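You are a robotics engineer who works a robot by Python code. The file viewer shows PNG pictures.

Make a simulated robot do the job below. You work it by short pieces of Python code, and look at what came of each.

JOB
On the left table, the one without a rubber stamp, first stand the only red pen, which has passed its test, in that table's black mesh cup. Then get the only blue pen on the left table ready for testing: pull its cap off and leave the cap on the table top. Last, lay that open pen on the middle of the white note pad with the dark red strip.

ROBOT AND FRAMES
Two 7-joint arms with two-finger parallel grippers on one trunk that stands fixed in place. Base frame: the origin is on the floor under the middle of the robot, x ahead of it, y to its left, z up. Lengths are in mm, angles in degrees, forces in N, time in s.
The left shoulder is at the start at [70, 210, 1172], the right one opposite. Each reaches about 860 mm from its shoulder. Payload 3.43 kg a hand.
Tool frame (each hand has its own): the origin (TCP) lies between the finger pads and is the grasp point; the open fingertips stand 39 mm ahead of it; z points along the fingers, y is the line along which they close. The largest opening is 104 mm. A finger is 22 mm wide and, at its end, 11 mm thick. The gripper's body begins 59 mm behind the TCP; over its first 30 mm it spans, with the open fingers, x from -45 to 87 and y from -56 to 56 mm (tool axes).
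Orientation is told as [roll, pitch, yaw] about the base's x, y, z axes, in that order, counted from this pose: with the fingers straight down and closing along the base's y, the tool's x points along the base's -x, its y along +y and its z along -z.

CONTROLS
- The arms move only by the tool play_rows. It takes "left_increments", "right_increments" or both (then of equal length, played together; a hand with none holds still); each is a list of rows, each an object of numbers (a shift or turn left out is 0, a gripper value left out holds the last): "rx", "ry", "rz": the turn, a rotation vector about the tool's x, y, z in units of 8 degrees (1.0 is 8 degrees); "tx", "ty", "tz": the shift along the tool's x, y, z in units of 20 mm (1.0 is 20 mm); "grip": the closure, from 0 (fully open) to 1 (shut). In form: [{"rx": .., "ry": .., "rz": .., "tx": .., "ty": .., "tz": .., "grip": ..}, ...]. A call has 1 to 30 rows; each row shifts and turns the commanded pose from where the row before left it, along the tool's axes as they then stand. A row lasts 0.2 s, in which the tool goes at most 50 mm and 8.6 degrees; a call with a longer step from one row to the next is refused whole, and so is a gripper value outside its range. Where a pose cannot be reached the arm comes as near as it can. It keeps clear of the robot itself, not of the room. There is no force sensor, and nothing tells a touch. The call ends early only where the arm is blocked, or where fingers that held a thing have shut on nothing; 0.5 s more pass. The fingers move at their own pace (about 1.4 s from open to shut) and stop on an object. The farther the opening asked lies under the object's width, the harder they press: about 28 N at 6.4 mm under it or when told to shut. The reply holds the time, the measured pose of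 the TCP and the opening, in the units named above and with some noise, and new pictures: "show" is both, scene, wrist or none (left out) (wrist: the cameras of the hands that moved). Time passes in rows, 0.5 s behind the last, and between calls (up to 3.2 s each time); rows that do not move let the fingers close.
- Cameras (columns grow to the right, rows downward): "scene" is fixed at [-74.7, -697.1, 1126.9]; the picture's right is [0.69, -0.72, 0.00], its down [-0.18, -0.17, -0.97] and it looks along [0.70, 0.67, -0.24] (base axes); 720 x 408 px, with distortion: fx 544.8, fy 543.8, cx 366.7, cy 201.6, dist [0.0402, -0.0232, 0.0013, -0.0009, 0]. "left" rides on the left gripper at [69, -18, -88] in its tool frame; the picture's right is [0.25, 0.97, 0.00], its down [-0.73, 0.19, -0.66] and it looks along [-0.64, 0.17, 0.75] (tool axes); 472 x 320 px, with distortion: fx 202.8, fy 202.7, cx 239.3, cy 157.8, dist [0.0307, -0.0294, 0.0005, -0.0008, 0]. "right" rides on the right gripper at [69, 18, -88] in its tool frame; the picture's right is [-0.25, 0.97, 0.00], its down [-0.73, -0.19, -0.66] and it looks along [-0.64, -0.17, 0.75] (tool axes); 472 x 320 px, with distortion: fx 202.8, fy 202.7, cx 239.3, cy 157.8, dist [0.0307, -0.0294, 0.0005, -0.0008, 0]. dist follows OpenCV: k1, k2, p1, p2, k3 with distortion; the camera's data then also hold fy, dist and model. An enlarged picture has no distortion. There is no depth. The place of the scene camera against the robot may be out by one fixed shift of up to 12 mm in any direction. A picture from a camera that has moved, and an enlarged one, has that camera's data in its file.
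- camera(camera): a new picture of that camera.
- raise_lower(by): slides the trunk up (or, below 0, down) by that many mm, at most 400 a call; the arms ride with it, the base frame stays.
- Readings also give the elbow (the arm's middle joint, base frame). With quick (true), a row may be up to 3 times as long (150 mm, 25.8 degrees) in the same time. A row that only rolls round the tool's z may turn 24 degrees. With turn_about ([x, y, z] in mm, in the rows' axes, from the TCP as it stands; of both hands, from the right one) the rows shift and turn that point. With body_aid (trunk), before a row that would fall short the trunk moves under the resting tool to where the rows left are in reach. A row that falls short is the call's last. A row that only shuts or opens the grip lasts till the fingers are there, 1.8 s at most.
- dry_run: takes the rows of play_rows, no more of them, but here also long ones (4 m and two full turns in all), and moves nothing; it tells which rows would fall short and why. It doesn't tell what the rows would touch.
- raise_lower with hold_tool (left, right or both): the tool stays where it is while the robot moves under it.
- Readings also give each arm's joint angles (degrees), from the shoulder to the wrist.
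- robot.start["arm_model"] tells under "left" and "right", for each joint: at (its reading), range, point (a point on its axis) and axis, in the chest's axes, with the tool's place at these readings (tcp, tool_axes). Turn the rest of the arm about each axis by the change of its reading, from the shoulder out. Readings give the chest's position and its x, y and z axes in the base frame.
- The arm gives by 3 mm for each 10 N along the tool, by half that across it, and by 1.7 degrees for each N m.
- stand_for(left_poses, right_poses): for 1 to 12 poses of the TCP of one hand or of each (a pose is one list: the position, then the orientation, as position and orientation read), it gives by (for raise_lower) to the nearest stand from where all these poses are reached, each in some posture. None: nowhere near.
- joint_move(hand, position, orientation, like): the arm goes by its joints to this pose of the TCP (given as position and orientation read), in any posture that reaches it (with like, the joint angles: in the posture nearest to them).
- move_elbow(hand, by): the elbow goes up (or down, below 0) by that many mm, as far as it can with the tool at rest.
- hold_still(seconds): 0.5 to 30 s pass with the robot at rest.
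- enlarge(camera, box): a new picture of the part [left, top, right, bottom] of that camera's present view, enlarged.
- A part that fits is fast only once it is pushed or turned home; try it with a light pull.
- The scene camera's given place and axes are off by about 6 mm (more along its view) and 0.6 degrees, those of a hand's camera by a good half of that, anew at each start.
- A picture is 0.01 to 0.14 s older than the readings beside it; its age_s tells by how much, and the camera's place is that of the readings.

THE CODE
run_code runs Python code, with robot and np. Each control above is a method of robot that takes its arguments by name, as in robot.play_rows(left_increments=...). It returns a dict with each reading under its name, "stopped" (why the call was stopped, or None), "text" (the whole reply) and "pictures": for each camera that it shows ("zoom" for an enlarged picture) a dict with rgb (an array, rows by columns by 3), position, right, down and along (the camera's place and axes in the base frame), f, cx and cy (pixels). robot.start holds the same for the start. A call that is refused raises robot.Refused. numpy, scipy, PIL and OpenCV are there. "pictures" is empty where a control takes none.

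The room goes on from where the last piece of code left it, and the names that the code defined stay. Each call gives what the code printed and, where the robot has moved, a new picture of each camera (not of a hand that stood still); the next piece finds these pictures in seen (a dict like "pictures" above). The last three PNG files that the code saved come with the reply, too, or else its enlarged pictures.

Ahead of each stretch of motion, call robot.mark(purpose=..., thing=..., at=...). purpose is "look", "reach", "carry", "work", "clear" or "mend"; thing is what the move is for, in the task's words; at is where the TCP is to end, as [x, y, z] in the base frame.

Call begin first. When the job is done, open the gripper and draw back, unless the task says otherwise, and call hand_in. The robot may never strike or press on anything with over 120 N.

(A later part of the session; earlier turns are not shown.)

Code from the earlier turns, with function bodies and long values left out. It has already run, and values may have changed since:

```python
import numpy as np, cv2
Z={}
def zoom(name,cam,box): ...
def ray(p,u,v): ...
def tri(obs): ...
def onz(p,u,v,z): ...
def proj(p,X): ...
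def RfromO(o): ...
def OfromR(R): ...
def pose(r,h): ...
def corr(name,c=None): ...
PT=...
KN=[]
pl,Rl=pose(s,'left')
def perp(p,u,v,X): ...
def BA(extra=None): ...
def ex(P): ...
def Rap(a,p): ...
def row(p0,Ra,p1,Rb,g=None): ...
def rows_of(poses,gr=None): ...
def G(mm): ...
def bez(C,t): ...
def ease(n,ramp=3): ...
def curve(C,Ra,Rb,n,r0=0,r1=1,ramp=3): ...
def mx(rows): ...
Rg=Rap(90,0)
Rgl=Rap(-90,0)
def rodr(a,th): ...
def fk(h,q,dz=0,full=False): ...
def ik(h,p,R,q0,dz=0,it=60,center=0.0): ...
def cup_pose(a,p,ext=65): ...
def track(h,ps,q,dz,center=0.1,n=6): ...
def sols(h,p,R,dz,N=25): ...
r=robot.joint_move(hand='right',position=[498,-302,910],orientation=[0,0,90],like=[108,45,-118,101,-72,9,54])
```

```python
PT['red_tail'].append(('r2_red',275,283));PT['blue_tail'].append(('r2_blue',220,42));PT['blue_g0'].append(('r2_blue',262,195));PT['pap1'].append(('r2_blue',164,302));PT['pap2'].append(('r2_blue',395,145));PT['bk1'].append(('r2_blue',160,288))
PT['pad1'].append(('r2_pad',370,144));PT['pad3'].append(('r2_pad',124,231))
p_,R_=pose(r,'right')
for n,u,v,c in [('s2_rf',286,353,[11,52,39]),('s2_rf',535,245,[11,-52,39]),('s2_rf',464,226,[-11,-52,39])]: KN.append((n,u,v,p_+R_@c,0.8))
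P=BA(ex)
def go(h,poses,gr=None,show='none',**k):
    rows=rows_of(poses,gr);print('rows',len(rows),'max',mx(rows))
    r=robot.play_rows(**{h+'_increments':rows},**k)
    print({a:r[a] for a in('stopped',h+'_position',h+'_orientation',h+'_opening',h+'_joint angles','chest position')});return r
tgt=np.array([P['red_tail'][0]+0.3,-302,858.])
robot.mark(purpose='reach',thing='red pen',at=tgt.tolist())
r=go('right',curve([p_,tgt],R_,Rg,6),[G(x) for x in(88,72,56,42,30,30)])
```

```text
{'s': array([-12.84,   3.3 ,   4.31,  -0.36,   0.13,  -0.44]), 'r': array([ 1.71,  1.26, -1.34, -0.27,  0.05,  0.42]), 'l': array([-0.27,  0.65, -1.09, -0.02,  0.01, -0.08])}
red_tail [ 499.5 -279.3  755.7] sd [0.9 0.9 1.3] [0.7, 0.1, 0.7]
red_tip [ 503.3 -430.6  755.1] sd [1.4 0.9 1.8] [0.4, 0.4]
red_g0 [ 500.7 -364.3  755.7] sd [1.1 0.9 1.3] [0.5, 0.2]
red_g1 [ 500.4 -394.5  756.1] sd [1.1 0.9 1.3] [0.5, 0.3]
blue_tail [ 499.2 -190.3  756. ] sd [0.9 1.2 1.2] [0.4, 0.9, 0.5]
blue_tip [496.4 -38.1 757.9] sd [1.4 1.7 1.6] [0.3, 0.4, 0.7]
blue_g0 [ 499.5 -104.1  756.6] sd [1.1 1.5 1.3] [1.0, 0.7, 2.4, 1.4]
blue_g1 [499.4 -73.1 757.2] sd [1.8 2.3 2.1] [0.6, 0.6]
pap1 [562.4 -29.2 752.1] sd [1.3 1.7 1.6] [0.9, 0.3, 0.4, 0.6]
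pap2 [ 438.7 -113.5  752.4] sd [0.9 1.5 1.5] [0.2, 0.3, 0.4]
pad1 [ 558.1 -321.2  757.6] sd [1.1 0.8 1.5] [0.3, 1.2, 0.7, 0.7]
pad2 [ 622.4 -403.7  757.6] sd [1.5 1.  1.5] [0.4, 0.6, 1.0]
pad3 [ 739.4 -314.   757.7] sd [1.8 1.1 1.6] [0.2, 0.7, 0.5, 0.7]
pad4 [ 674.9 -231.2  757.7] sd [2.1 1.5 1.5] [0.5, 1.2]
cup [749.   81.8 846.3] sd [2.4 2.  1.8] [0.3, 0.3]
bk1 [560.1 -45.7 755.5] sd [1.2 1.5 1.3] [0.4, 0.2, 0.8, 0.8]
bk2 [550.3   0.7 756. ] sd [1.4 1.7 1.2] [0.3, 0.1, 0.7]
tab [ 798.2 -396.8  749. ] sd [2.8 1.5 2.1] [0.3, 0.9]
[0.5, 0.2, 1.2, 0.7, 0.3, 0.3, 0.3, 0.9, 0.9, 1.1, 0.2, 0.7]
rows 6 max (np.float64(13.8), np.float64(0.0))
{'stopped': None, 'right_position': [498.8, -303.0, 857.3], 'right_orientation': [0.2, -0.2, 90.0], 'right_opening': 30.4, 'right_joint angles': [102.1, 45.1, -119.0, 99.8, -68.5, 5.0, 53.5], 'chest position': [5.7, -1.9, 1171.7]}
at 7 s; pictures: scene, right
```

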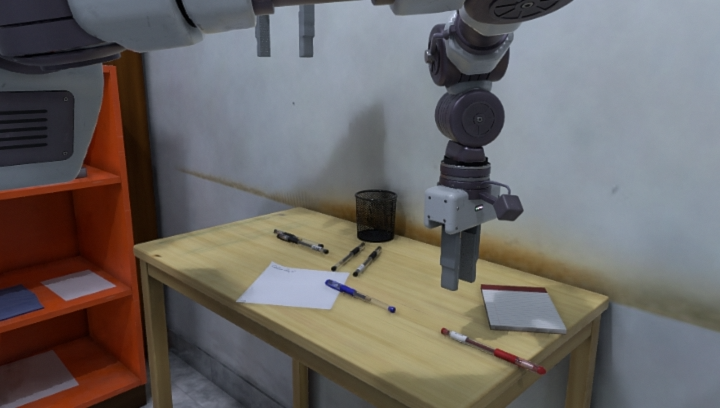

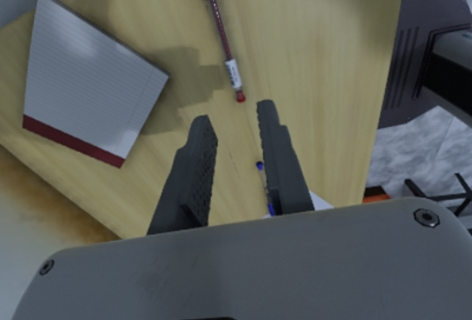

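```python
zoom('s3_rf','scene',[400,230,520,300])
zoom('r3_red','right',[175,50,315,145])
zoom('r3_pad','right',[0,30,210,175])
p_,R_=pose(r,'right')
for c in([11,15.2,39],[-11,15.2,39],[11,-15.2,39],[-11,-15.2,39]):
    X=p_+R_@c;print(c,proj(corr('s3_rf'),X).round(1),proj(corr('r3_red'),X).round(1))
print(proj(corr('r3_red'),P['red_tail']),[proj(corr('r3_pad'),P[k]).round(1) for k in('pad1','pad3','pad4')])
```

```text
s3_rf (411, 720, 3)
r3_red (319, 472, 3)
r3_pad (319, 472, 3)
[11, 15.2, 39] [350.  410.2] [273.7 139.6]
[-11, 15.2, 39] [270.2 381.3] [294.7 234.9]
[11, -15.2, 39] [425.5 371.2] [126.3 177.5]
[-11, -15.2, 39] [346.4 343.8] [160.2 266.1]
[229.94640205 172.86815589] [array([386.2, 114.9]), array([ 76.3, 220.5]), array([284.2, 306. ])]
at 7 s; pictures: 033_zoom.png, 034_zoom.png, 035_zoom.png
```

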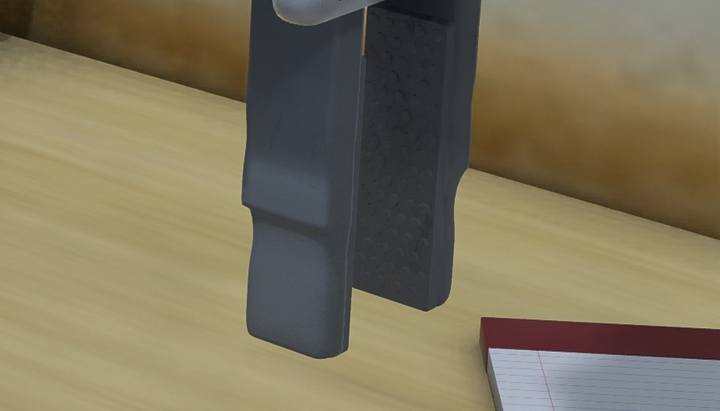

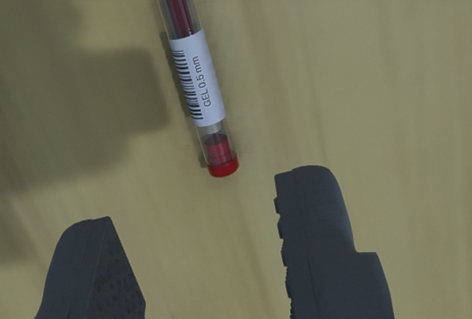

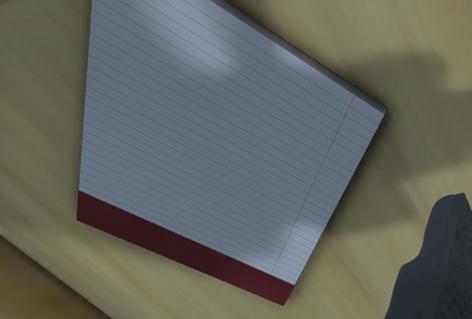

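```python
for a,b in(((348,350),(274,175)),((428,311),(110,216))):
    X,e=tri([(corr('s3_rf'),*a),(corr('r3_red'),*b)]);print((R_.T@(X-p_)).round(1),e)
for n in('r2_red','r2_blue','r2_pad','r3_red','r3_pad'):print(n,Z[n]['position'],Z[n]['along'])
for i in range(4):
    c=robot.camera(camera='right');print(c.get('right_position'),c.get('right_orientation'),c['pictures']['right']['position'],c['pictures']['right']['along'],c.get('time_s'))
PT['red_tail'].append(('r3_red',225,171));PT['pad1'].append(('r3_pad',385,113));PT['pad3'].append(('r3_pad',76,220));PT['pad4'].append(('r3_pad',284,305))
P=BA(ex)
```

```text
[ 9.8 14.4 25.4] [0.7, 0.7]
[ 10.1 -17.1  25.1] [0.5, 0.5]
r2_red [ 479.4 -370.6  997.7] [ 0.1674  0.6356 -0.7536]
r2_blue [ 479.4 -370.6  997.7] [ 0.1674  0.6356 -0.7536]
r2_pad [ 479.4 -370.6  997.7] [ 0.1674  0.6356 -0.7536]
r3_red [ 482.6 -371.5  945. ] [ 0.1641  0.6379 -0.7525]
r3_pad [ 482.6 -371.5  945. ] [ 0.1641  0.6379 -0.7525]
None None [ 482.6 -371.5  945. ] [ 0.1641  0.6379 -0.7525] None
None None [ 482.6 -371.5  945. ] [ 0.1641  0.6379 -0.7525] None
None None [ 482.6 -371.5  945. ] [ 0.1641  0.6379 -0.7525] None
None None [ 482.6 -371.5  945. ] [ 0.1641  0.6379 -0.7525] None
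{'s': array([-13.05,   3.21,   4.04,  -0.37,   0.15,  -0.44]), 'r': array([ 1.86,  1.43, -1.26, -0.25,  0.03,  0.41]), 'l': array([-0.28,  0.65, -1.08, -0.02,  0.01, -0.08])}
red_tail [ 499.9 -279.4  755.4] sd [0.8 0.8 1.2] [0.9, 0.2, 0.2, 1.1]
red_tip [ 503.4 -430.6  754.9] sd [1.4 0.9 1.8] [0.4, 0.4]
red_g0 [ 500.8 -364.4  755.6] sd [1.1 0.9 1.2] [0.5, 0.2]
red_g1 [ 500.5 -394.5  756. ] sd [1.1 0.9 1.2] [0.5, 0.3]
blue_tail [ 499.2 -190.2  755.8] sd [0.9 1.2 1.2] [0.4, 0.9, 0.6]
blue_tip [496.4 -38.2 757.8] sd [1.3 1.7 1.6] [0.3, 0.4, 0.7]
blue_g0 [ 499.5 -104.1  756.5] sd [1.1 1.5 1.3] [1.0, 0.6, 2.5, 1.5]
blue_g1 [499.5 -73.  757. ] sd [1.8 2.2 2.1] [0.5, 0.5]
pap1 [562.4 -29.2 752. ] sd [1.3 1.6 1.6] [0.8, 0.3, 0.5, 0.5]
pap2 [ 438.7 -113.4  752.3] sd [0.9 1.5 1.5] [0.1, 0.3, 0.4]
pad1 [ 558.2 -321.3  757.4] sd [1.  0.8 1.4] [0.3, 1.2, 0.7, 0.8, 0.5]
pad2 [ 622.5 -403.8  757.5] sd [1.5 1.  1.5] [0.4, 0.6, 1.0]
pad3 [ 739.6 -314.   757.5] sd [1.8 1.  1.5] [0.3, 0.6, 0.6, 0.8, 0.1]
pad4 [ 674.8 -231.5  757.6] sd [1.8 1.3 1.5] [0.6, 1.1, 0.2]
cup [749.2  81.7 846.1] sd [2.4 2.  1.8] [0.3, 0.3]
bk1 [560.1 -45.7 755.4] sd [1.2 1.5 1.2] [0.4, 0.2, 0.8, 0.7]
bk2 [550.4   0.7 755.8] sd [1.4 1.6 1.2] [0.4, 0.1, 0.7]
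tab [ 798.3 -397.   748.9] sd [2.8 1.5 2.1] [0.3, 0.9]
[0.5, 0.2, 1.2, 0.8, 0.5, 0.2, 0.3, 0.9, 0.9, 1.1, 0.1, 0.8]
at 7 s; pictures: none, as the robot has not moved
```

```python
tgt=np.array([500.0,-302,791.])
robot.mark(purpose='reach',thing='red pen',at=[500,-302,773])
r=go('right',curve([p_,tgt],R_,Rap(90.5,0),5,ramp=2),[G(x) for x in(26,22,19,19,19)])
zoom('s4_rf','scene',[410,290,515,350])
zoom('r4_red','right',[175,70,315,165])
p_,R_=pose(r,'right');w=r['right_opening']/2;tp=39-(52-w)*.372;print(tp)
for c in([11,w,tp],[-11,w,tp],[11,-w,tp],[-11,-w,tp]):
    X=p_+R_@c;print(c,proj(corr('s4_rf'),X).round(1),proj(corr('r4_red'),X).round(1))
print(proj(corr('r4_red'),P['red_tail']))
```

```text
rows 5 max (np.float64(19.5), np.float64(0.2))
{'stopped': None, 'right_position': [500.6, -301.2, 791.9], 'right_orientation': [0.3, 0.2, 90.4], 'right_opening': 19.0, 'right_joint angles': [94.2, 42.7, -121.5, 94.6, -61.3, 0.8, 50.9], 'chest position': [5.9, -1.9, 1172.1]}
s4_rf (411, 720, 3)
r4_red (319, 472, 3)
23.189999999999998
[11, 9.5, 23.189999999999998] [334.9 285.7] [234.1 117.4]
[-11, 9.5, 23.189999999999998] [243.3 249.3] [260.6 215.4]
[11, -9.5, 23.189999999999998] [388.6 253.6] [133.7 142.1]
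[-11, -9.5, 23.189999999999998] [297.6 218.5] [169.7 235.3]
[228.69307215 228.69691719]
at 9 s; pictures: scene, right, 041_zoom.png, 042_zoom.png
```

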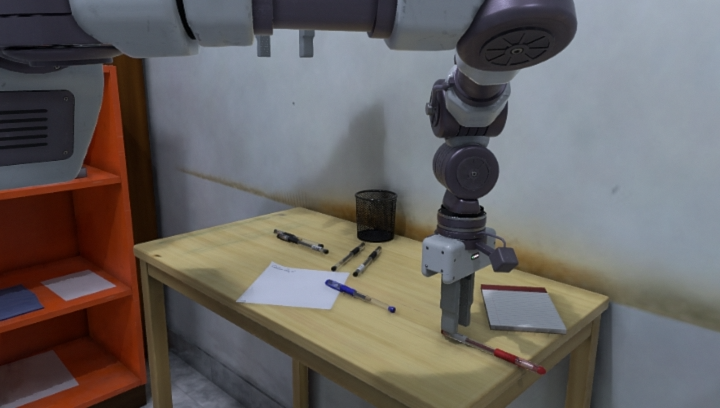

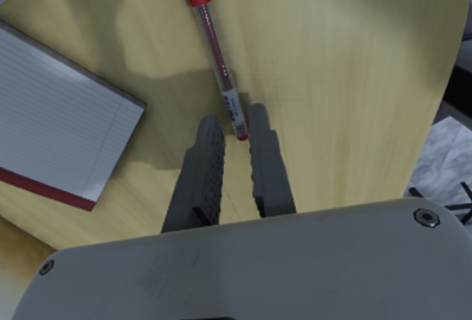

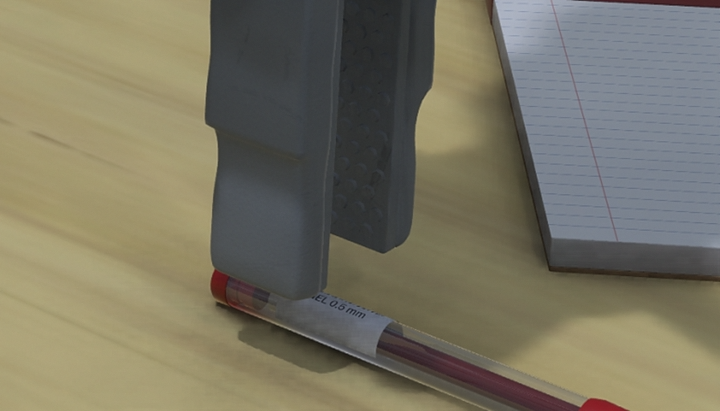

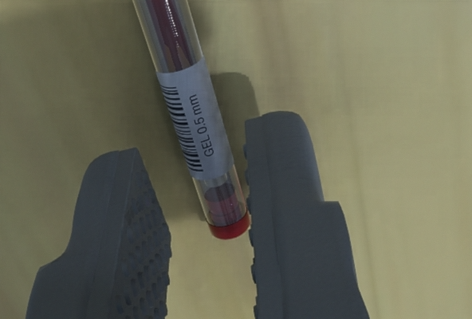

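```python
tgt=np.array([500.2,-301.5,773.2])
ps=curve([p_,tgt],R_,Rap(90.5,0),3,ramp=1.5)
ps+= [ps[-1]]
r=go('right',ps,[G(19)]*3+[1.0])
zoom('s5_rf','scene',[410,300,570,390])
zoom('r5_red','right',[150,20,330,165])
p_,R_=pose(r,'right')
```

```text
rows 4 max (np.float64(9.7), np.float64(0.2))
{'stopped': None, 'right_position': [499.1, -302.1, 771.0], 'right_orientation': [-0.4, 0.0, 90.3], 'right_opening': 9.1, 'right_joint angles': [91.6, 42.5, -121.6, 93.3, -59.1, -1.0, 49.9], 'chest position': [5.9, -1.9, 1172.0]}
s5_rf (411, 720, 3)
r5_red (319, 472, 3)
at 10 s; pictures: scene, right, 045_zoom.png, 046_zoom.png
```

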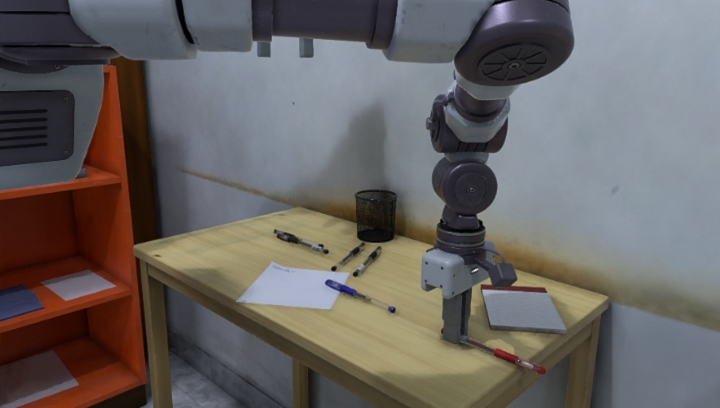

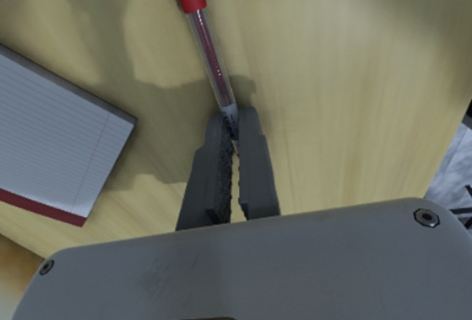

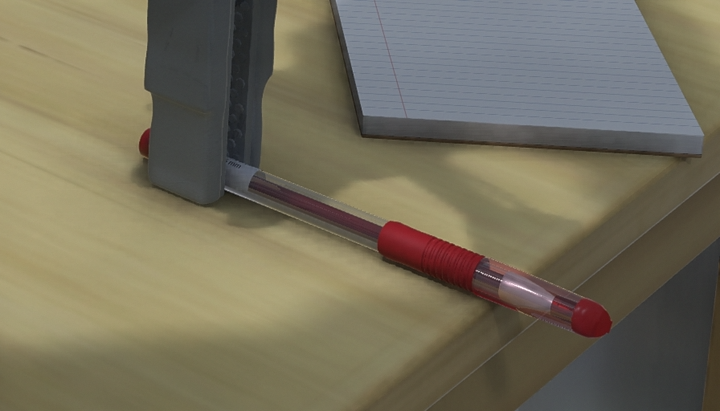

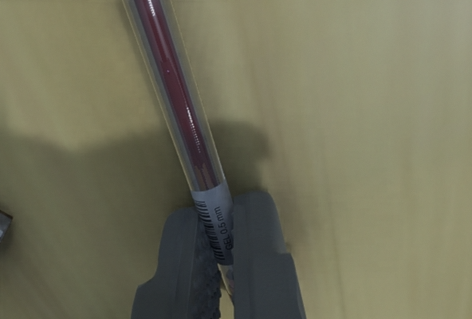

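```python
zr=846.1
rim=[onz(corr('l_cup'),u,v,zr) for u,v in((155,203),(299,208),(226,148),(226,264))]+[onz(corr('s_cup'),u,v,zr) for u,v in((410,86),(557,88))]
print(np.array(rim),[np.linalg.norm(x[:2]-P['cup'][:2]).round(1) for x in rim])
print('base',[onz(corr('s_cup'),u,v,751) for u,v in((417,228),(546,229),(482,249))],onz(corr('l_cup'),236,83,751))
CUP=np.array([749.,81.5]);a=50;pc=70
Rc=Rap(a,pc);u=np.array([np.cos(np.radians(a)),np.sin(np.radians(a)),0])
TIP=np.array([128.5,0,16.2])
def tcp_for_tip(off,z): return np.array([*CUP,z])+u*off-Rc@TIP
preI=tcp_for_tip(-6,875);print(preI,tcp_for_tip(-22,756))
ps=curve([p_,p_+[0,0,170],preI+[-110,-180,25],preI],R_,Rc,20,r0=.07,r1=.93)
for pp,RR in ps:print(pp.round(0),(pp+RR@TIP).round(0))
rows=rows_of(ps);print(mx(rows))
print(robot.dry_run(right_increments=rows+rows_of([ps[-1],(tcp_for_tip(-22,756),Rc)]))['text'])
```

```text
[[758.   37.9 846.1]
 [738.6 127.2 846.1]
 [706.3  73.8 846.1]
 [796.8  91.  846.1]
 [715.5 112.  846.1]
 [777.1  44.7 846.1]] [np.float64(44.7), np.float64(46.7), np.float64(43.6), np.float64(48.5), np.float64(45.3), np.float64(46.4)]
base [array([724.2, 114. , 751. ]), array([781.2,  54.6, 751. ]), array([723.2,  56.5, 751. ])] [713.9  74.7 751. ]
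[ 763.6083563    98.9095611  1001.29122809] [753.32375454  86.65285001 882.29122809]
[ 499. -302.  771.] [ 500. -431.  755.]
[ 499. -302.  779.] [ 500. -430.  763.]
[ 500. -300.  798.] [ 501. -429.  782.]
[ 505. -293.  827.] [ 504. -421.  806.]
[ 514. -281.  857.] [ 508. -406.  826.]
[ 526. -264.  884.] [ 516. -386.  843.]
[ 540. -243.  907.] [ 526. -362.  856.]
[ 555. -221.  927.] [ 538. -334.  866.]
[ 572. -196.  944.] [ 552. -304.  874.]
[ 589. -171.  958.] [ 567. -272.  880.]
[ 606. -145.  970.] [ 583. -239.  884.]
[ 624. -118.  981.] [ 600. -204.  886.]
[642. -91. 989.] [ 617. -168.  888.]
[661. -63. 996.] [ 636. -131.  888.]
[ 679.  -35. 1000.] [654. -93. 887.]
[ 697.   -7. 1004.] [674. -55. 886.]
[ 715.   22. 1005.] [694. -16. 883.]
[ 733.   50. 1005.] [714.  23. 880.]
[ 749.   76. 1004.] [731.  54. 878.]
[ 760.   92. 1002.] [741.  70. 876.]
[ 764.   99. 1001.] [745.  77. 875.]
(np.float64(33.8), np.float64(5.3))
every row is in reach
at 10 s; pictures: scene
```

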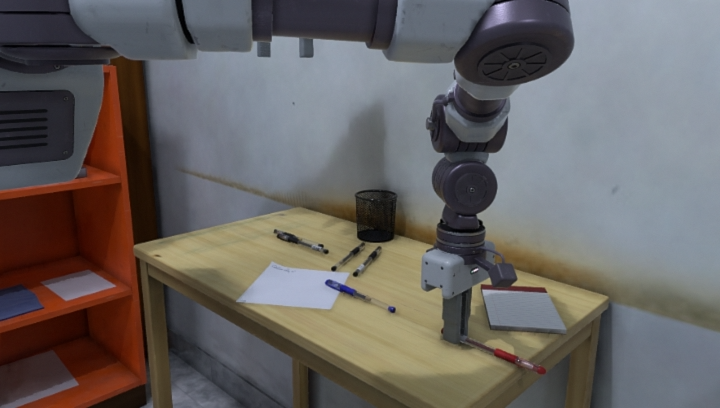

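```python
CUP=np.array([741.,81.5])
preI=tcp_for_tip(-6,878)
ps=curve([p_,p_+[0,0,170],preI+[-110,-180,25],preI],R_,Rc,18,r0=.07,r1=.93)
robot.mark(purpose='carry',thing='red pen',at=tcp_for_tip(-18,756).round(0).tolist())
r=go('right',ps)
p_,R_=pose(r,'right')
zoom('s6','scene',[270,80,550,250])
print(proj(corr('s6'),p_+R_@TIP))
```

```text
rows 18 max (np.float64(38.1), np.float64(6.0))
{'stopped': None, 'right_position': [756.4, 101.1, 1006.6], 'right_orientation': [-0.1, -69.7, 50.3], 'right_opening': 9.1, 'right_joint angles': [82.4, 11.3, -89.5, 61.2, -15.6, -1.7, 83.9], 'chest position': [5.3, 0.0, 1170.9]}
s6 (411, 720, 3)
[272.18053423 242.41458377]
at 15 s; pictures: scene, right, 051_zoom.png
```

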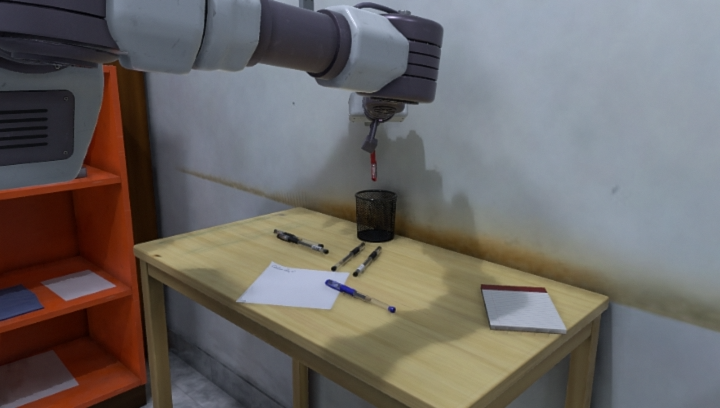

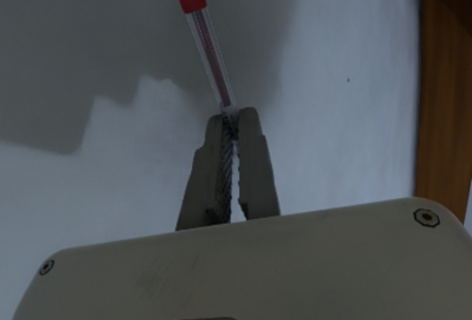

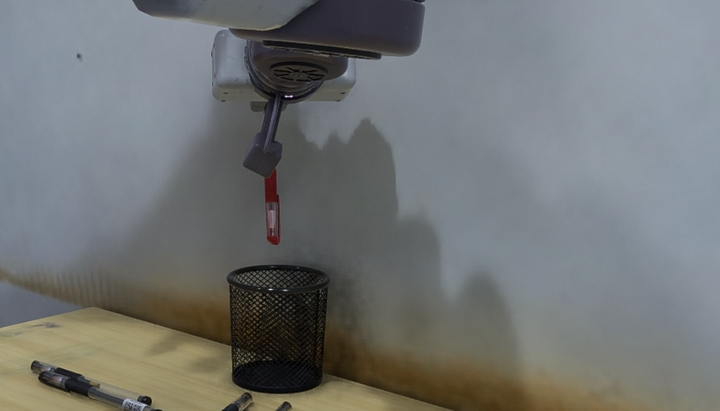

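```python
tgt=tcp_for_tip(-17,757.5)
r=go('right',curve([p_,p_+[0,0,-50],tgt],R_,Rc,8,ramp=2.5))
p_,R_=pose(r,'right')
zoom('s7','scene',[290,150,465,250])
print(p_+R_@TIP,proj(corr('s7'),p_+R_@TIP))
```

```text
rows 8 max (np.float64(20.9), np.float64(0.1))
{'stopped': None, 'right_position': [748.1, 87.9, 883.6], 'right_orientation': [-0.2, -70.0, 50.4], 'right_opening': 9.1, 'right_joint angles': [70.6, 9.0, -93.8, 52.0, -3.7, 3.8, 76.7], 'chest position': [5.2, 0.0, 1170.7]}
s7 (411, 720, 3)
[729.83250873  65.7296821  757.30880566] [348.44405293 362.33080754]
at 17 s; pictures: scene, right, 054_zoom.png
```

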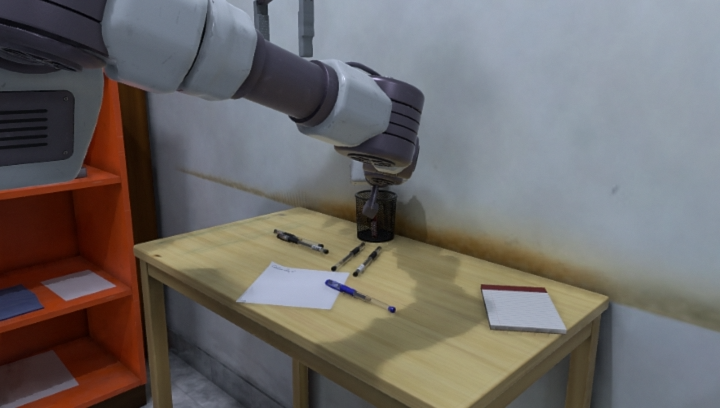

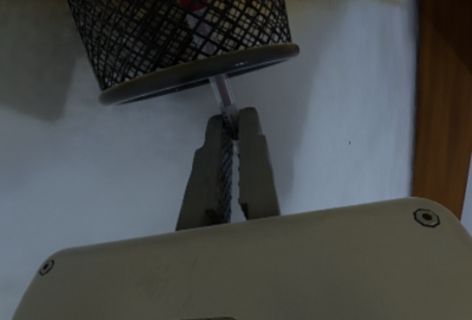

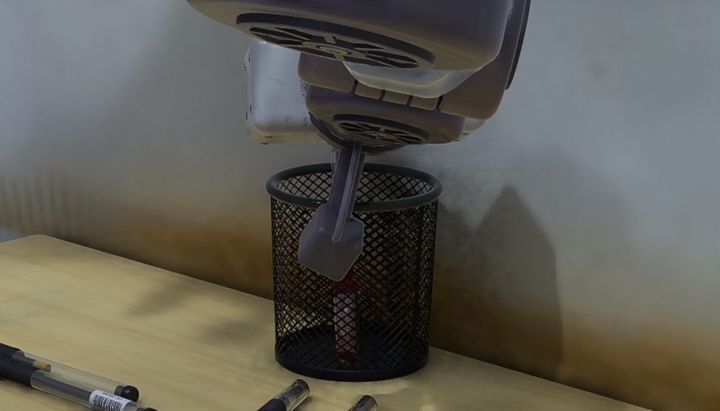

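```python
robot.mark(purpose='clear',thing='red pen',at=p_.round(0).tolist())
ps=[(p_,R_),(p_+[0,0,-2],R_),(p_+[0,0,-2],R_)]
r=go('right',ps,[1.0,G(22)])
p_,R_=pose(r,'right')
zoom('s8','scene',[290,150,465,250])
for sp in([520,-130],[500,-125],[480,-140]):
    print(sp);track('left',[(pl,Rl),(np.array([499,-55,880.]),Rgl),(np.array([499,-55,815.]),Rgl),(np.array([*sp,772.]),Rgl)],r['left_joint angles'],0)
```

```text
rows 2 max (np.float64(2.0), np.float64(0.0))
{'stopped': None, 'right_position': [749.0, 89.7, 880.3], 'right_orientation': [-0.1, -70.1, 50.2], 'right_opening': 22.2, 'right_joint angles': [70.4, 8.8, -93.7, 51.5, -3.6, 4.1, 76.6], 'chest position': [5.3, 0.1, 1170.7]}
s8 (411, 720, 3)
[520, -130]
    1 [ 103.   -6. -116.   81.  -64.   17.   88.] err 0.0 0.0 elbow [ 415.  144. 1236.] margin 16.9
    2 [  92.   -6. -113.   75.  -68.    8.   82.] err 0.0 0.0 elbow [ 421.  143. 1169.] margin 16.3
    3 [  78.  -23. -104.   34.  -77.    2.   58.] err 14.0 1.8 elbow [ 377.   43. 1098.] margin 0.0
[500, -125]
    1 [ 103.   -6. -116.   81.  -64.   17.   88.] err 0.0 0.0 elbow [ 415.  144. 1236.] margin 16.9
    2 [  92.   -6. -113.   75.  -68.    8.   82.] err 0.0 0.0 elbow [ 421.  143. 1169.] margin 16.3
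    3 [  82.  -20. -112.   50.  -70.    7.   72.] err 0.0 0.0 elbow [ 390.   61. 1117.] margin 2.9
[480, -140]
    1 [ 103.   -6. -116.   81.  -64.   17.   88.] err 0.0 0.0 elbow [ 415.  144. 1236.] margin 16.9
    2 [  92.   -6. -113.   75.  -68.    8.   82.] err 0.0 0.0 elbow [ 421.  143. 1169.] margin 16.3
    3 [  82.  -21. -112.   53.  -71.    5.   76.] err 0.0 0.0 elbow [ 387.   54. 1117.] margin 1.8
at 18 s; pictures: scene, right, 057_zoom.png
```

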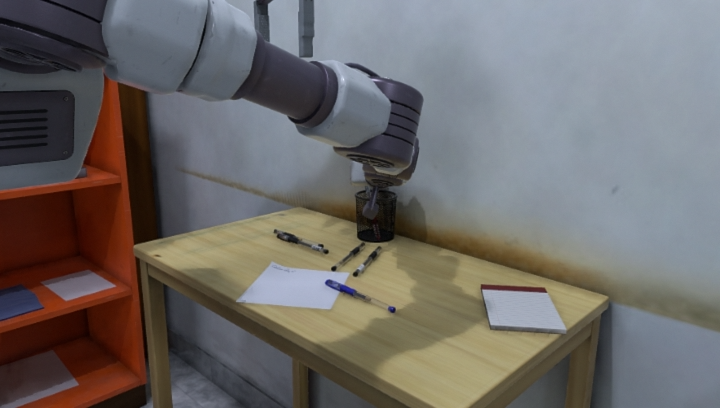

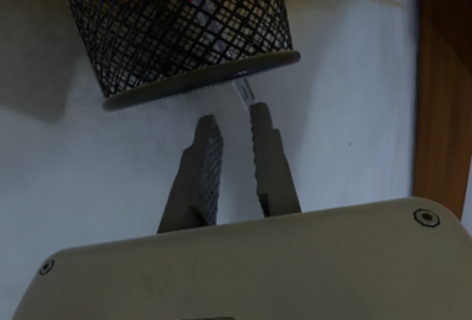

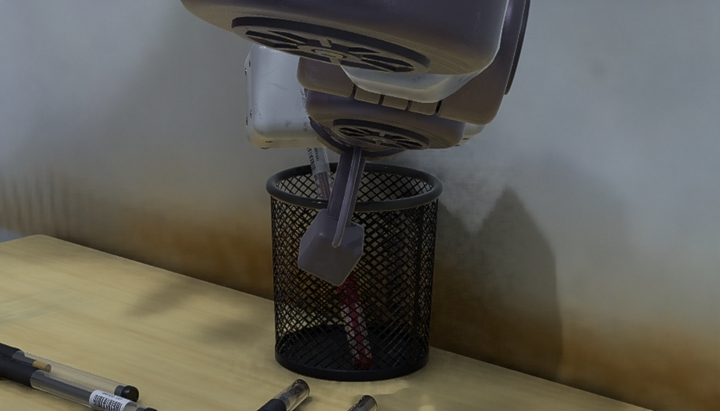

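```python
tgt=np.array([499.3,-166,794.])
ps=curve([p_,p_-R_[:,2]*130+[0,0,15],tgt+[0,0,110],tgt],R_,Rg,15,r0=.12,r1=.88)
for pp,RR in ps:print(pp.round(0),(pp+RR@[0,0,24]).round(0),(pp+RR@[90,18,-75]).round(0))
d=robot.dry_run(right_increments=rows_of(ps));print(d['text'])
if 'every row' in d['text']:
    robot.mark(purpose='reach',thing='blue pen',at=[499,-166,772])
    r=go('right',ps)
    p_,R_=pose(r,'right')
    zoom('r9','right',[175,70,355,200])
    zoom('s9','scene',[305,255,435,330])
    zoom('s9c','scene',[290,150,465,250])
    print([proj(corr('r9'),P[k]).round(1) for k in('blue_tail','blue_g0')])
```

```text
[749.  90. 880.] [763. 107. 872.] [670.  24. 821.]
[744.  84. 884.] [759. 102. 875.] [666.  18. 824.]
[733.  71. 890.] [747.  88. 882.] [654.   5. 831.]
[714.  50. 899.] [728.  67. 890.] [635. -19. 842.]
[691.  26. 905.] [704.  42. 893.] [616. -54. 861.]
[669.   2. 908.] [680.  18. 894.] [597. -88. 878.]
[645. -22. 909.] [655.  -8. 892.] [ 578. -119.  893.]
[622. -46. 907.] [630. -33. 888.] [ 561. -148.  906.]
[599. -69. 902.] [605. -58. 881.] [ 545. -174.  917.]
[576. -92. 894.] [580. -83. 872.] [ 529. -197.  925.]
[ 553. -114.  883.] [ 556. -108.  860.] [ 515. -217.  928.]
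[ 532. -134.  867.] [ 534. -131.  843.] [ 503. -233.  927.]
[ 514. -152.  845.] [ 514. -151.  821.] [ 494. -244.  918.]
[ 503. -163.  820.] [ 503. -163.  796.] [ 485. -253.  895.]
[ 500. -166.  802.] [ 500. -166.  778.] [ 482. -256.  877.]
[ 499. -166.  794.] [ 499. -166.  770.] [ 481. -256.  869.]
every row is in reach
rows 15 max (np.float64(33.3), np.float64(8.4))
{'stopped': None, 'right_position': [498.1, -164.9, 794.7], 'right_orientation': [0.2, -0.3, 89.7], 'right_opening': 22.2, 'right_joint angles': [93.3, 25.9, -119.7, 97.3, -61.3, -0.6, 70.8], 'chest position': [5.6, -0.2, 1174.2]}
r9 (319, 472, 3)
s9 (411, 720, 3)
s9c (411, 720, 3)
[array([131.5,  20.8]), array([205.1, 250.6])]
at 22 s; pictures: scene, right, 061_zoom.png, 062_zoom.png, 063_zoom.png
```

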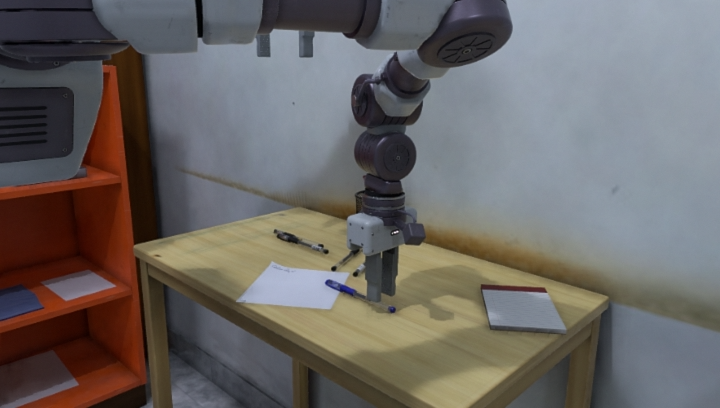

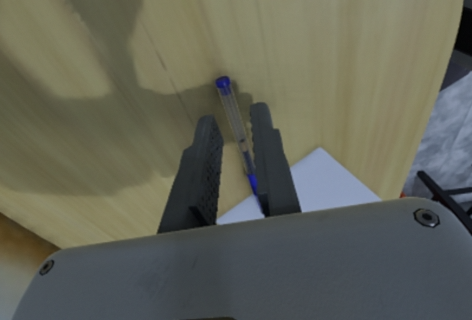

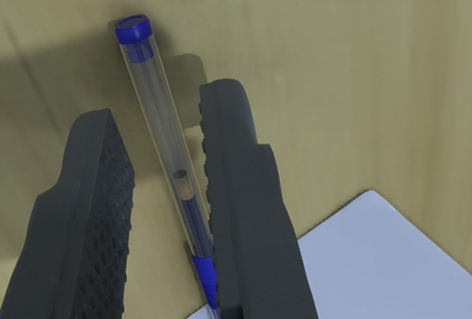

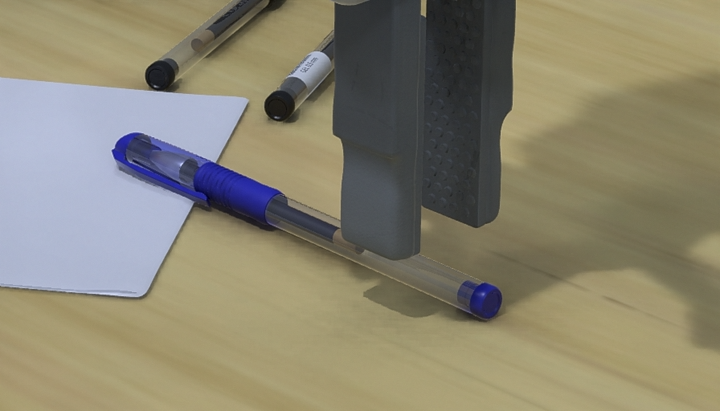

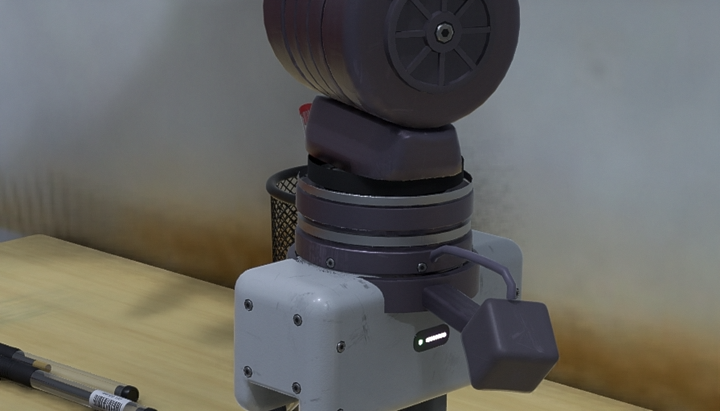

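```python
qr=ik('right',np.array([499,-166,815.]),Rg,r['right_joint angles'])[0]
_,_,PR,AR=fk('right',qr,0,True);print(qr.round(0));print(PR.round(0),AR[4].round(2))
def segd(A,B):
    f=lambda Q:np.concatenate([np.linspace(Q[i],Q[i+1],15) for i in range(len(Q)-1)])
    return np.linalg.norm(f(A)[:,None]-f(B)[None],axis=2).min()
for t in(0,10,20,30):
    Rt=Rap(-90,-t);pt=np.array([497,-55,800.])-Rt[:,2]*16
    print(t,Rt[:,2].round(2))
    Rt=Rap(-90,t);pt=np.array([497,-55,800.])-Rt[:,2]*16
    for cen in(0,0.1):
        q=track('left',[(pl,Rl),(pt,Rt)],r['left_joint angles'],0,center=cen,n=12)
        _,_,PL,AL=fk('left',q,0,True);print('      ',Rt[:,2].round(2),PL[3:].round(0).tolist(),round(segd(PR[3:],PL[3:])))
zoom('s9a','scene',[170,0,570,227])
```

```text
[  96.   26. -119.   98.  -63.    2.   71.]
[[  70. -140. 1171.]
 [  70. -210. 1171.]
 [ 166. -257. 1181.]
 [ 401. -343. 1190.]
 [ 497. -165. 1090.]
 [ 499. -166. 1015.]
 [ 499. -166.  960.]] [ 0.95 -0.33  0.03]
0 [ 0.  0. -1.]
    1 [ 101.  -11. -131.   80.  -49.   18.   94.] err 0.0 0.0 elbow [ 412.  119. 1219.] margin 12.1
       [ 0.  0. -1.] [[412.0, 119.0, 1219.0], [474.0, -54.0, 1088.0], [497.0, -55.0, 1016.0], [497.0, -55.0, 961.0]] 111
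    1 [  93.   -6. -115.   76.  -66.    8.   84.] err 0.0 0.0 elbow [ 421.  142. 1175.] margin 16.6
       [ 0.  0. -1.] [[421.0, 142.0, 1175.0], [486.0, -56.0, 1090.0], [497.0, -55.0, 1016.0], [497.0, -55.0, 961.0]] 110
10 [-0.    0.17 -0.98]
    1 [  99.   -2. -127.   86.  -43.   11.   91.] err 0.0 0.0 elbow [ 423.  173. 1210.] margin 20.1
       [ 0.   -0.17 -0.98] [[423.0, 173.0, 1210.0], [482.0, -5.0, 1085.0], [497.0, -18.0, 1012.0], [497.0, -27.0, 958.0]] 139
    1 [  90.    3. -109.   83.  -61.    3.   81.] err 0.0 0.0 elbow [ 427.  198. 1159.] margin 23.0
       [ 0.   -0.17 -0.98] [[427.0, 198.0, 1159.0], [493.0, -5.0, 1087.0], [497.0, -18.0, 1012.0], [497.0, -27.0, 958.0]] 139
20 [-0.    0.34 -0.94]
    1 [  96.    7. -124.   91.  -37.    7.   86.] err 0.0 0.0 elbow [ 426.  225. 1192.] margin 23.2
       [ 0.   -0.34 -0.94] [[426.0, 225.0, 1192.0], [487.0, 44.0, 1073.0], [497.0, 19.0, 1003.0], [497.0, -0.0, 951.0]] 166
    1 [  85.   11. -104.   88.  -56.    0.   76.] err 0.0 0.0 elbow [ 423.  249. 1133.] margin 28.2
       [ 0.   -0.34 -0.94] [[423.0, 249.0, 1133.0], [497.0, 44.0, 1074.0], [497.0, 19.0, 1003.0], [497.0, -0.0, 951.0]] 166
30 [-0.    0.5  -0.87]
    1 [  92.   14. -121.   93.  -30.    6.   80.] err 0.0 0.0 elbow [ 421.  271. 1167.] margin 25.8
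       [ 0.   -0.5  -0.87] [[421.0, 271.0, 1167.0], [489.0, 89.0, 1053.0], [497.0, 53.0, 987.0], [497.0, 25.0, 939.0]] 192
    1 [ 79.  18. -98.  91. -50.  -0.  69.] err 0.0 0.0 elbow [ 410.  292. 1102.] margin 34.0
       [ 0.   -0.5  -0.87] [[410.0, 292.0, 1102.0], [497.0, 91.0, 1052.0], [497.0, 53.0, 987.0], [497.0, 25.0, 939.0]] 192
s9a (411, 720, 3)
at 22 s; pictures: 065_zoom.png
```

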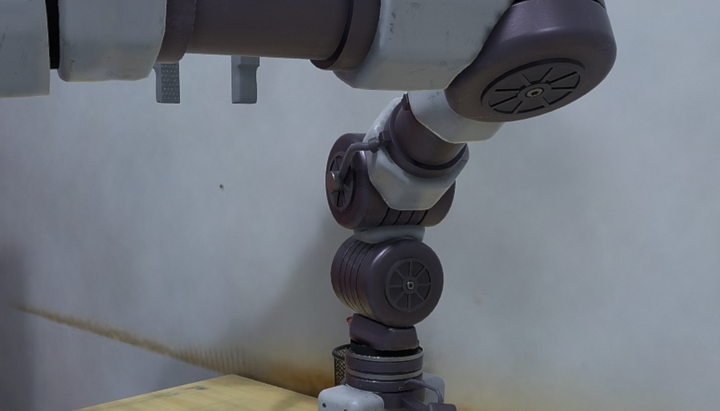

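```python
tgt=np.array([499.2,-165.5,773.2])
ps=curve([p_,tgt],R_,Rg,3,ramp=1.5)
ps+= [ps[-1]]
r=go('right',ps,[G(17.5)]*3+[1.0])
zoom('s10','scene',[305,255,435,330])
zoom('r10','right',[175,70,355,200])
p_,R_=pose(r,'right')
```

```text
rows 4 max (np.float64(11.1), np.float64(0.2))
{'stopped': None, 'right_position': [500.6, -165.5, 772.9], 'right_orientation': [0.0, 0.0, 90.2], 'right_opening': 9.2, 'right_joint angles': [90.6, 25.1, -120.5, 94.7, -59.8, -2.0, 68.7], 'chest position': [5.4, -0.1, 1174.2]}
s10 (411, 720, 3)
r10 (319, 472, 3)
at 24 s; pictures: scene, right, 067_zoom.png, 068_zoom.png
```

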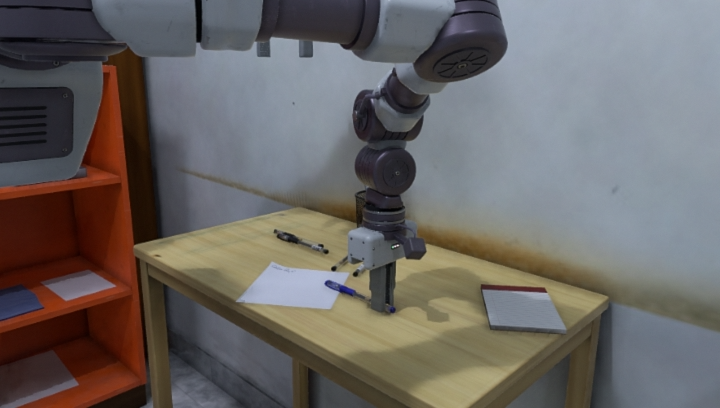

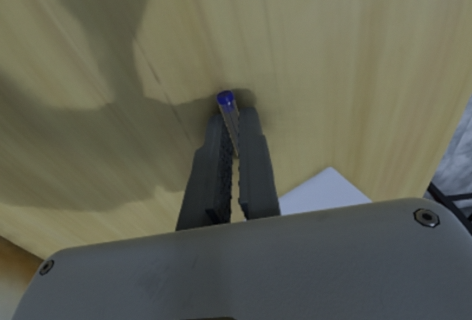

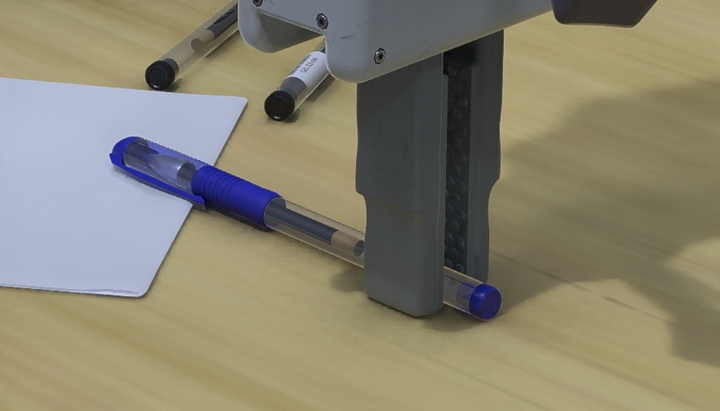

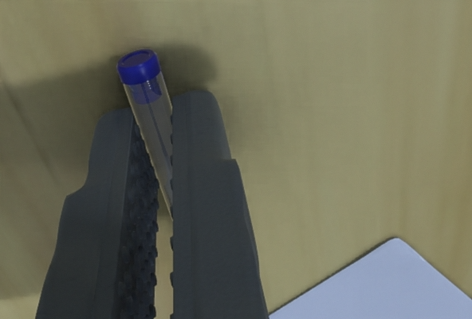

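```python
def go2(pl_,pr_,gl=None,gr=None,dry=False):
    L=rows_of(pl_,gl);Rr_=rows_of(pr_,gr);print(len(L),mx(L),mx(Rr_))
    if dry:return robot.dry_run(left_increments=L,right_increments=Rr_)
    r=robot.play_rows(left_increments=L,right_increments=Rr_);print(r['text']);return r
lp,lR=pose(r,'left')
Rt=Rap(-90,12);capc=np.array([496.5,-90,799.]);lg=capc-Rt[:,2]*16.5;lpre=lg-Rt[:,2]*35
n=15
PLs=curve([lp,lp+[0,-40,-90],lpre-Rt[:,2]*110,lpre],lR,Rt,n,r0=0,r1=.9)
rt=np.array([500,-200,815.])
PRs=curve([p_,p_+[0,0,35],rt],R_,Rg,7);PRs+=[PRs[-1]]*(n-7)
gl=[G(x) for x in np.clip(np.linspace(104,16,n),28,104)]
d=go2(PLs+[(lg,Rt)],PRs+[PRs[-1]],gl+[gl[-1]],dry=True);print(d['text'])
if 'every row' in d['text']:
    robot.mark(purpose='reach',thing="blue pen's cap",at=lg.round(0).tolist())
    r=go2(PLs,PRs,gl)
    p_,R_=pose(r,'right');lp,lR=pose(r,'left')
    zoom('s11','scene',[305,220,445,300])
    zoom('l11','left',[150,50,330,170])
```

```text
16 (np.float64(35.0), np.float64(8.1)) (np.float64(13.5), np.float64(0.0))
every row is in reach
15 (np.float64(28.6), np.float64(8.1)) (np.float64(13.5), np.float64(0.0))
time_s: 27.7
left_position: [495.6, -79.7, 848.7]
left_orientation: [0.1, -12.0, -89.8]
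left_opening: 28.2
left_joint angles: [104.8, -4.2, -127.5, 88.7, -39.2, 14.1, 96.6]
left_elbow: [413.7, 158.9, 1243.3]
right_position: [499.2, -201.4, 814.7]
right_orientation: [0.0, -0.1, 90.2]
right_opening: 9.2
right_joint angles: [97.3, 31.0, -121.1, 100.1, -61.9, 1.3, 67.6]
right_elbow: [385.9, -371.7, 1197.1]
left joints allow a turn about the tool's z of: [280.0, -90.0]
right joints allow a turn about the tool's z of: [110.0, -240.0]
trunk travel left (down, up): [-667.0, 273.0]
chest position: [5.6, -1.1, 1171.8]
chest axes: [[1.0, 0.0, -0.0046], [0.0, 1.0, 0.0012], [0.0046, -0.0012, 1.0]]
s11 (411, 720, 3)
l11 (319, 472, 3)
at 28 s; pictures: scene, right, left, 072_zoom.png, 073_zoom.png
```

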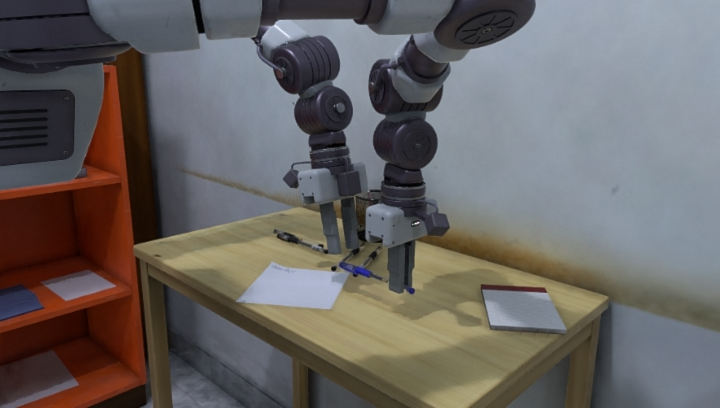

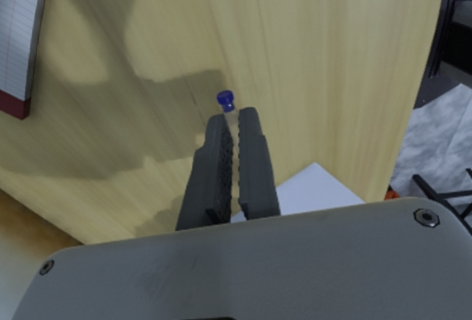

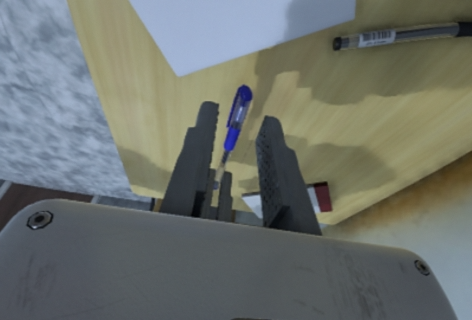

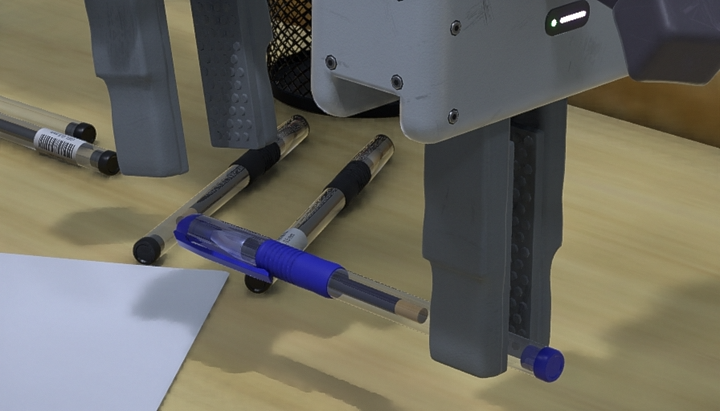

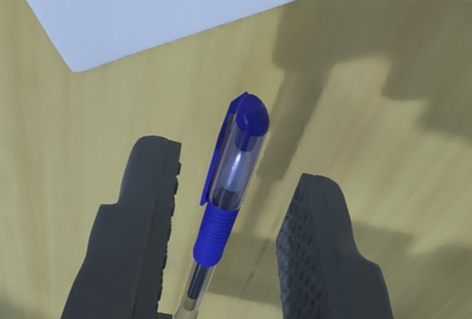

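```python
for nm,a_,b_ in(('tipA',(188,173),(181,142)),('tipB',(212,147),(302,173)),('tipB2',(258,149),(277,240)),('cap end',(182,225),(252,104)),('clip root',(174,233),(246,92)),('clip end',(270,280),(202,204)),('cap mouth',(263,254),(224,202)),('grip rear',(338,281),(206,256))):
    X,e=tri([(corr('s11'),*a_),(corr('l11'),*b_)]);print(nm,X,(lR.T@(X-lp)).round(1),e)
w=14.1+.9;tp=39-(52-14.1)*.372
for c in([11,w,tp],[-11,w,tp],[11,-w,tp],[-11,-w,tp]):
    X=lp+lR@c;print(c,X.round(1),proj(corr('s11'),X).round(1),proj(corr('l11'),X).round(1))
zoom('l11b','left',[190,75,300,155])
```

```text
tipA [484.7 -81.7 819.9] [  4.1 -11.   28.6] [6.1, 6.1]
tipB [509.7 -74.4 823.3] [10.4 14.1 23.8] [0.1, 0.1]
tipB2 [510.1 -94.6 827.5] [-10.2  14.4  23.9] [0.3, 0.3]
cap end [496.4 -74.5 800.5] [15.1  0.7 46.1] [0.0, 0.0]
clip root [494.2 -73.1 798. ] [17.  -1.5 48.2] [0.0, 0.0]
clip end [ 491.8 -118.6  795.7] [-27.   -4.   59.9] [0.0, 0.0]
cap mouth [ 497.3 -110.4  800.6] [-20.    1.5  53.4] [0.4, 0.4]
grip rear [ 498.4 -140.4  799.3] [-49.1   2.5  60.9] [0.6, 0.6]
[11, 15.0, 24.901200000000003] [510.6 -74.1 822.1] [213. 150.] [306.4 169.9]
[-11, 15.0, 24.901200000000003] [510.7 -95.6 826.7] [260.7 152.4] [278.5 241.3]
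[11, -15.0, 24.901200000000003] [480.6 -74.2 822. ] [144.5 172.9] [184.1 140.5]
[-11, -15.0, 24.901200000000003] [480.7 -95.7 826.6] [192.1 175.7] [167.5 217.4]
l11b (319, 472, 3)
at 28 s; pictures: 075_zoom.png
```

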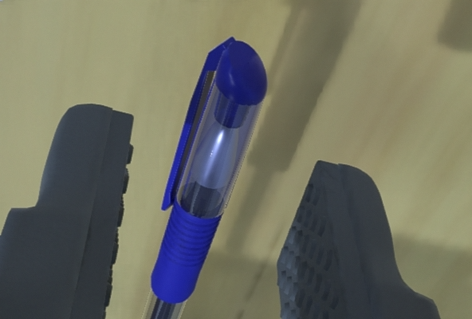

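```python
lg=np.array([497.0,-90.5,800.3])-Rt[:,2]*15.5
robot.mark(purpose='reach',thing="blue pen's cap",at=lg.round(0).tolist())
r=go('left',curve([lp,lg],lR,Rt,4,ramp=2),[G(25),G(22),G(21),G(21)])
lp,lR=pose(r,'left');p_,R_=pose(r,'right');print(lg,p_)
zoom('s12','scene',[315,240,425,302])
zoom('l12','left',[170,60,310,155])
```

```text
rows 4 max (np.float64(12.1), np.float64(0.1))
{'stopped': None, 'left_position': [496.5, -86.5, 818.6], 'left_orientation': [0.0, -12.0, -89.8], 'left_opening': 22.7, 'left_joint angles': [98.3, -4.7, -124.6, 83.9, -43.3, 11.3, 92.2], 'chest position': [6.2, -1.1, 1172.6]}
[497.         -87.27736879 815.46128781] [ 499.2 -201.3  814.6]
s12 (411, 720, 3)
l12 (319, 472, 3)
at 29 s; pictures: scene, left, 077_zoom.png, 078_zoom.png
```

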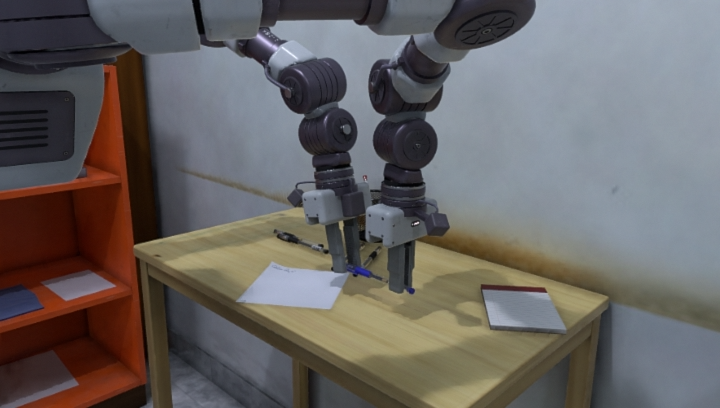

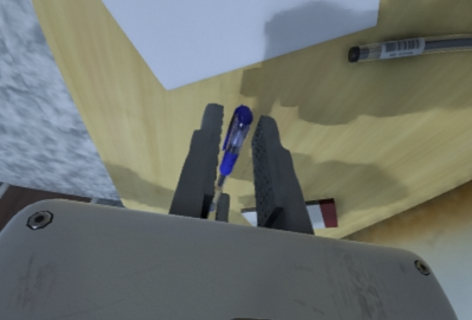

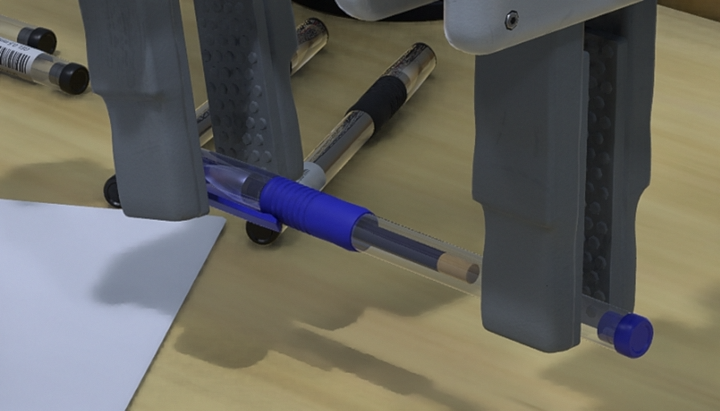

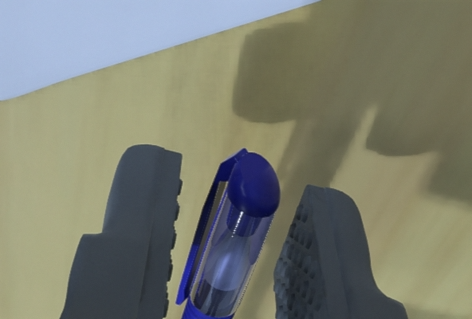

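```python
c=robot.camera(camera='left')['pictures']['left'];print(c['position'],Z['l12']['position'],lp+lR@[69,-18,-88],Z['l11']['position'])
for nm,a_,b_ in(('clip end',(277,229),(179,302)),('cap mouth',(268,197),(213,301))):
    X,e=tri([(corr('s12'),*a_),(corr('l12'),*b_)]);print(nm,X,(lR.T@(X-lp)).round(1),e)
print(proj(corr('l12'),[494.2,-73.1,798]),proj(corr('l12'),[491.8,-118.6,795.7]))
w=11.35+.9;tp=39-(52-11.35)*.372
for c in([11,w,tp],[-11,w,tp],[11,-w,tp],[-11,-w,tp]):
    X=lp+lR@c;print(c,X.round(1),proj(corr('s12'),X).round(1),proj(corr('l12'),X).round(1))
```

```text
[478.5  -1.8 890.1] [478.5  -1.8 890.1] [478.20065222  -0.77494114 890.3310822 ] [477.8   5.3 921.8]
clip end [ 490.9 -118.9  795.6] [-26.9  -5.7  29.2] [0.2, 0.2]
cap mouth [ 496.8 -110.4  800.1] [-19.5   0.2  23.1] [0.2, 0.2]
[248.28998082 151.9781146 ] [183.43964332 302.75960985]
[11, 12.25, 23.8782] [508.7 -80.7 793. ] [218.4 179.6] [314.3 184.9]
[-11, 12.25, 23.8782] [ 508.8 -102.2  797.5] [279.3 184.7] [279.2 277.5]
[11, -12.25, 23.8782] [484.2 -80.7 793. ] [147.8 205.4] [184.2 154.1]
[-11, -12.25, 23.8782] [ 484.3 -102.3  797.5] [208.6 211. ] [161.5 252.7]
at 29 s; pictures: none, as the robot has not moved
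```

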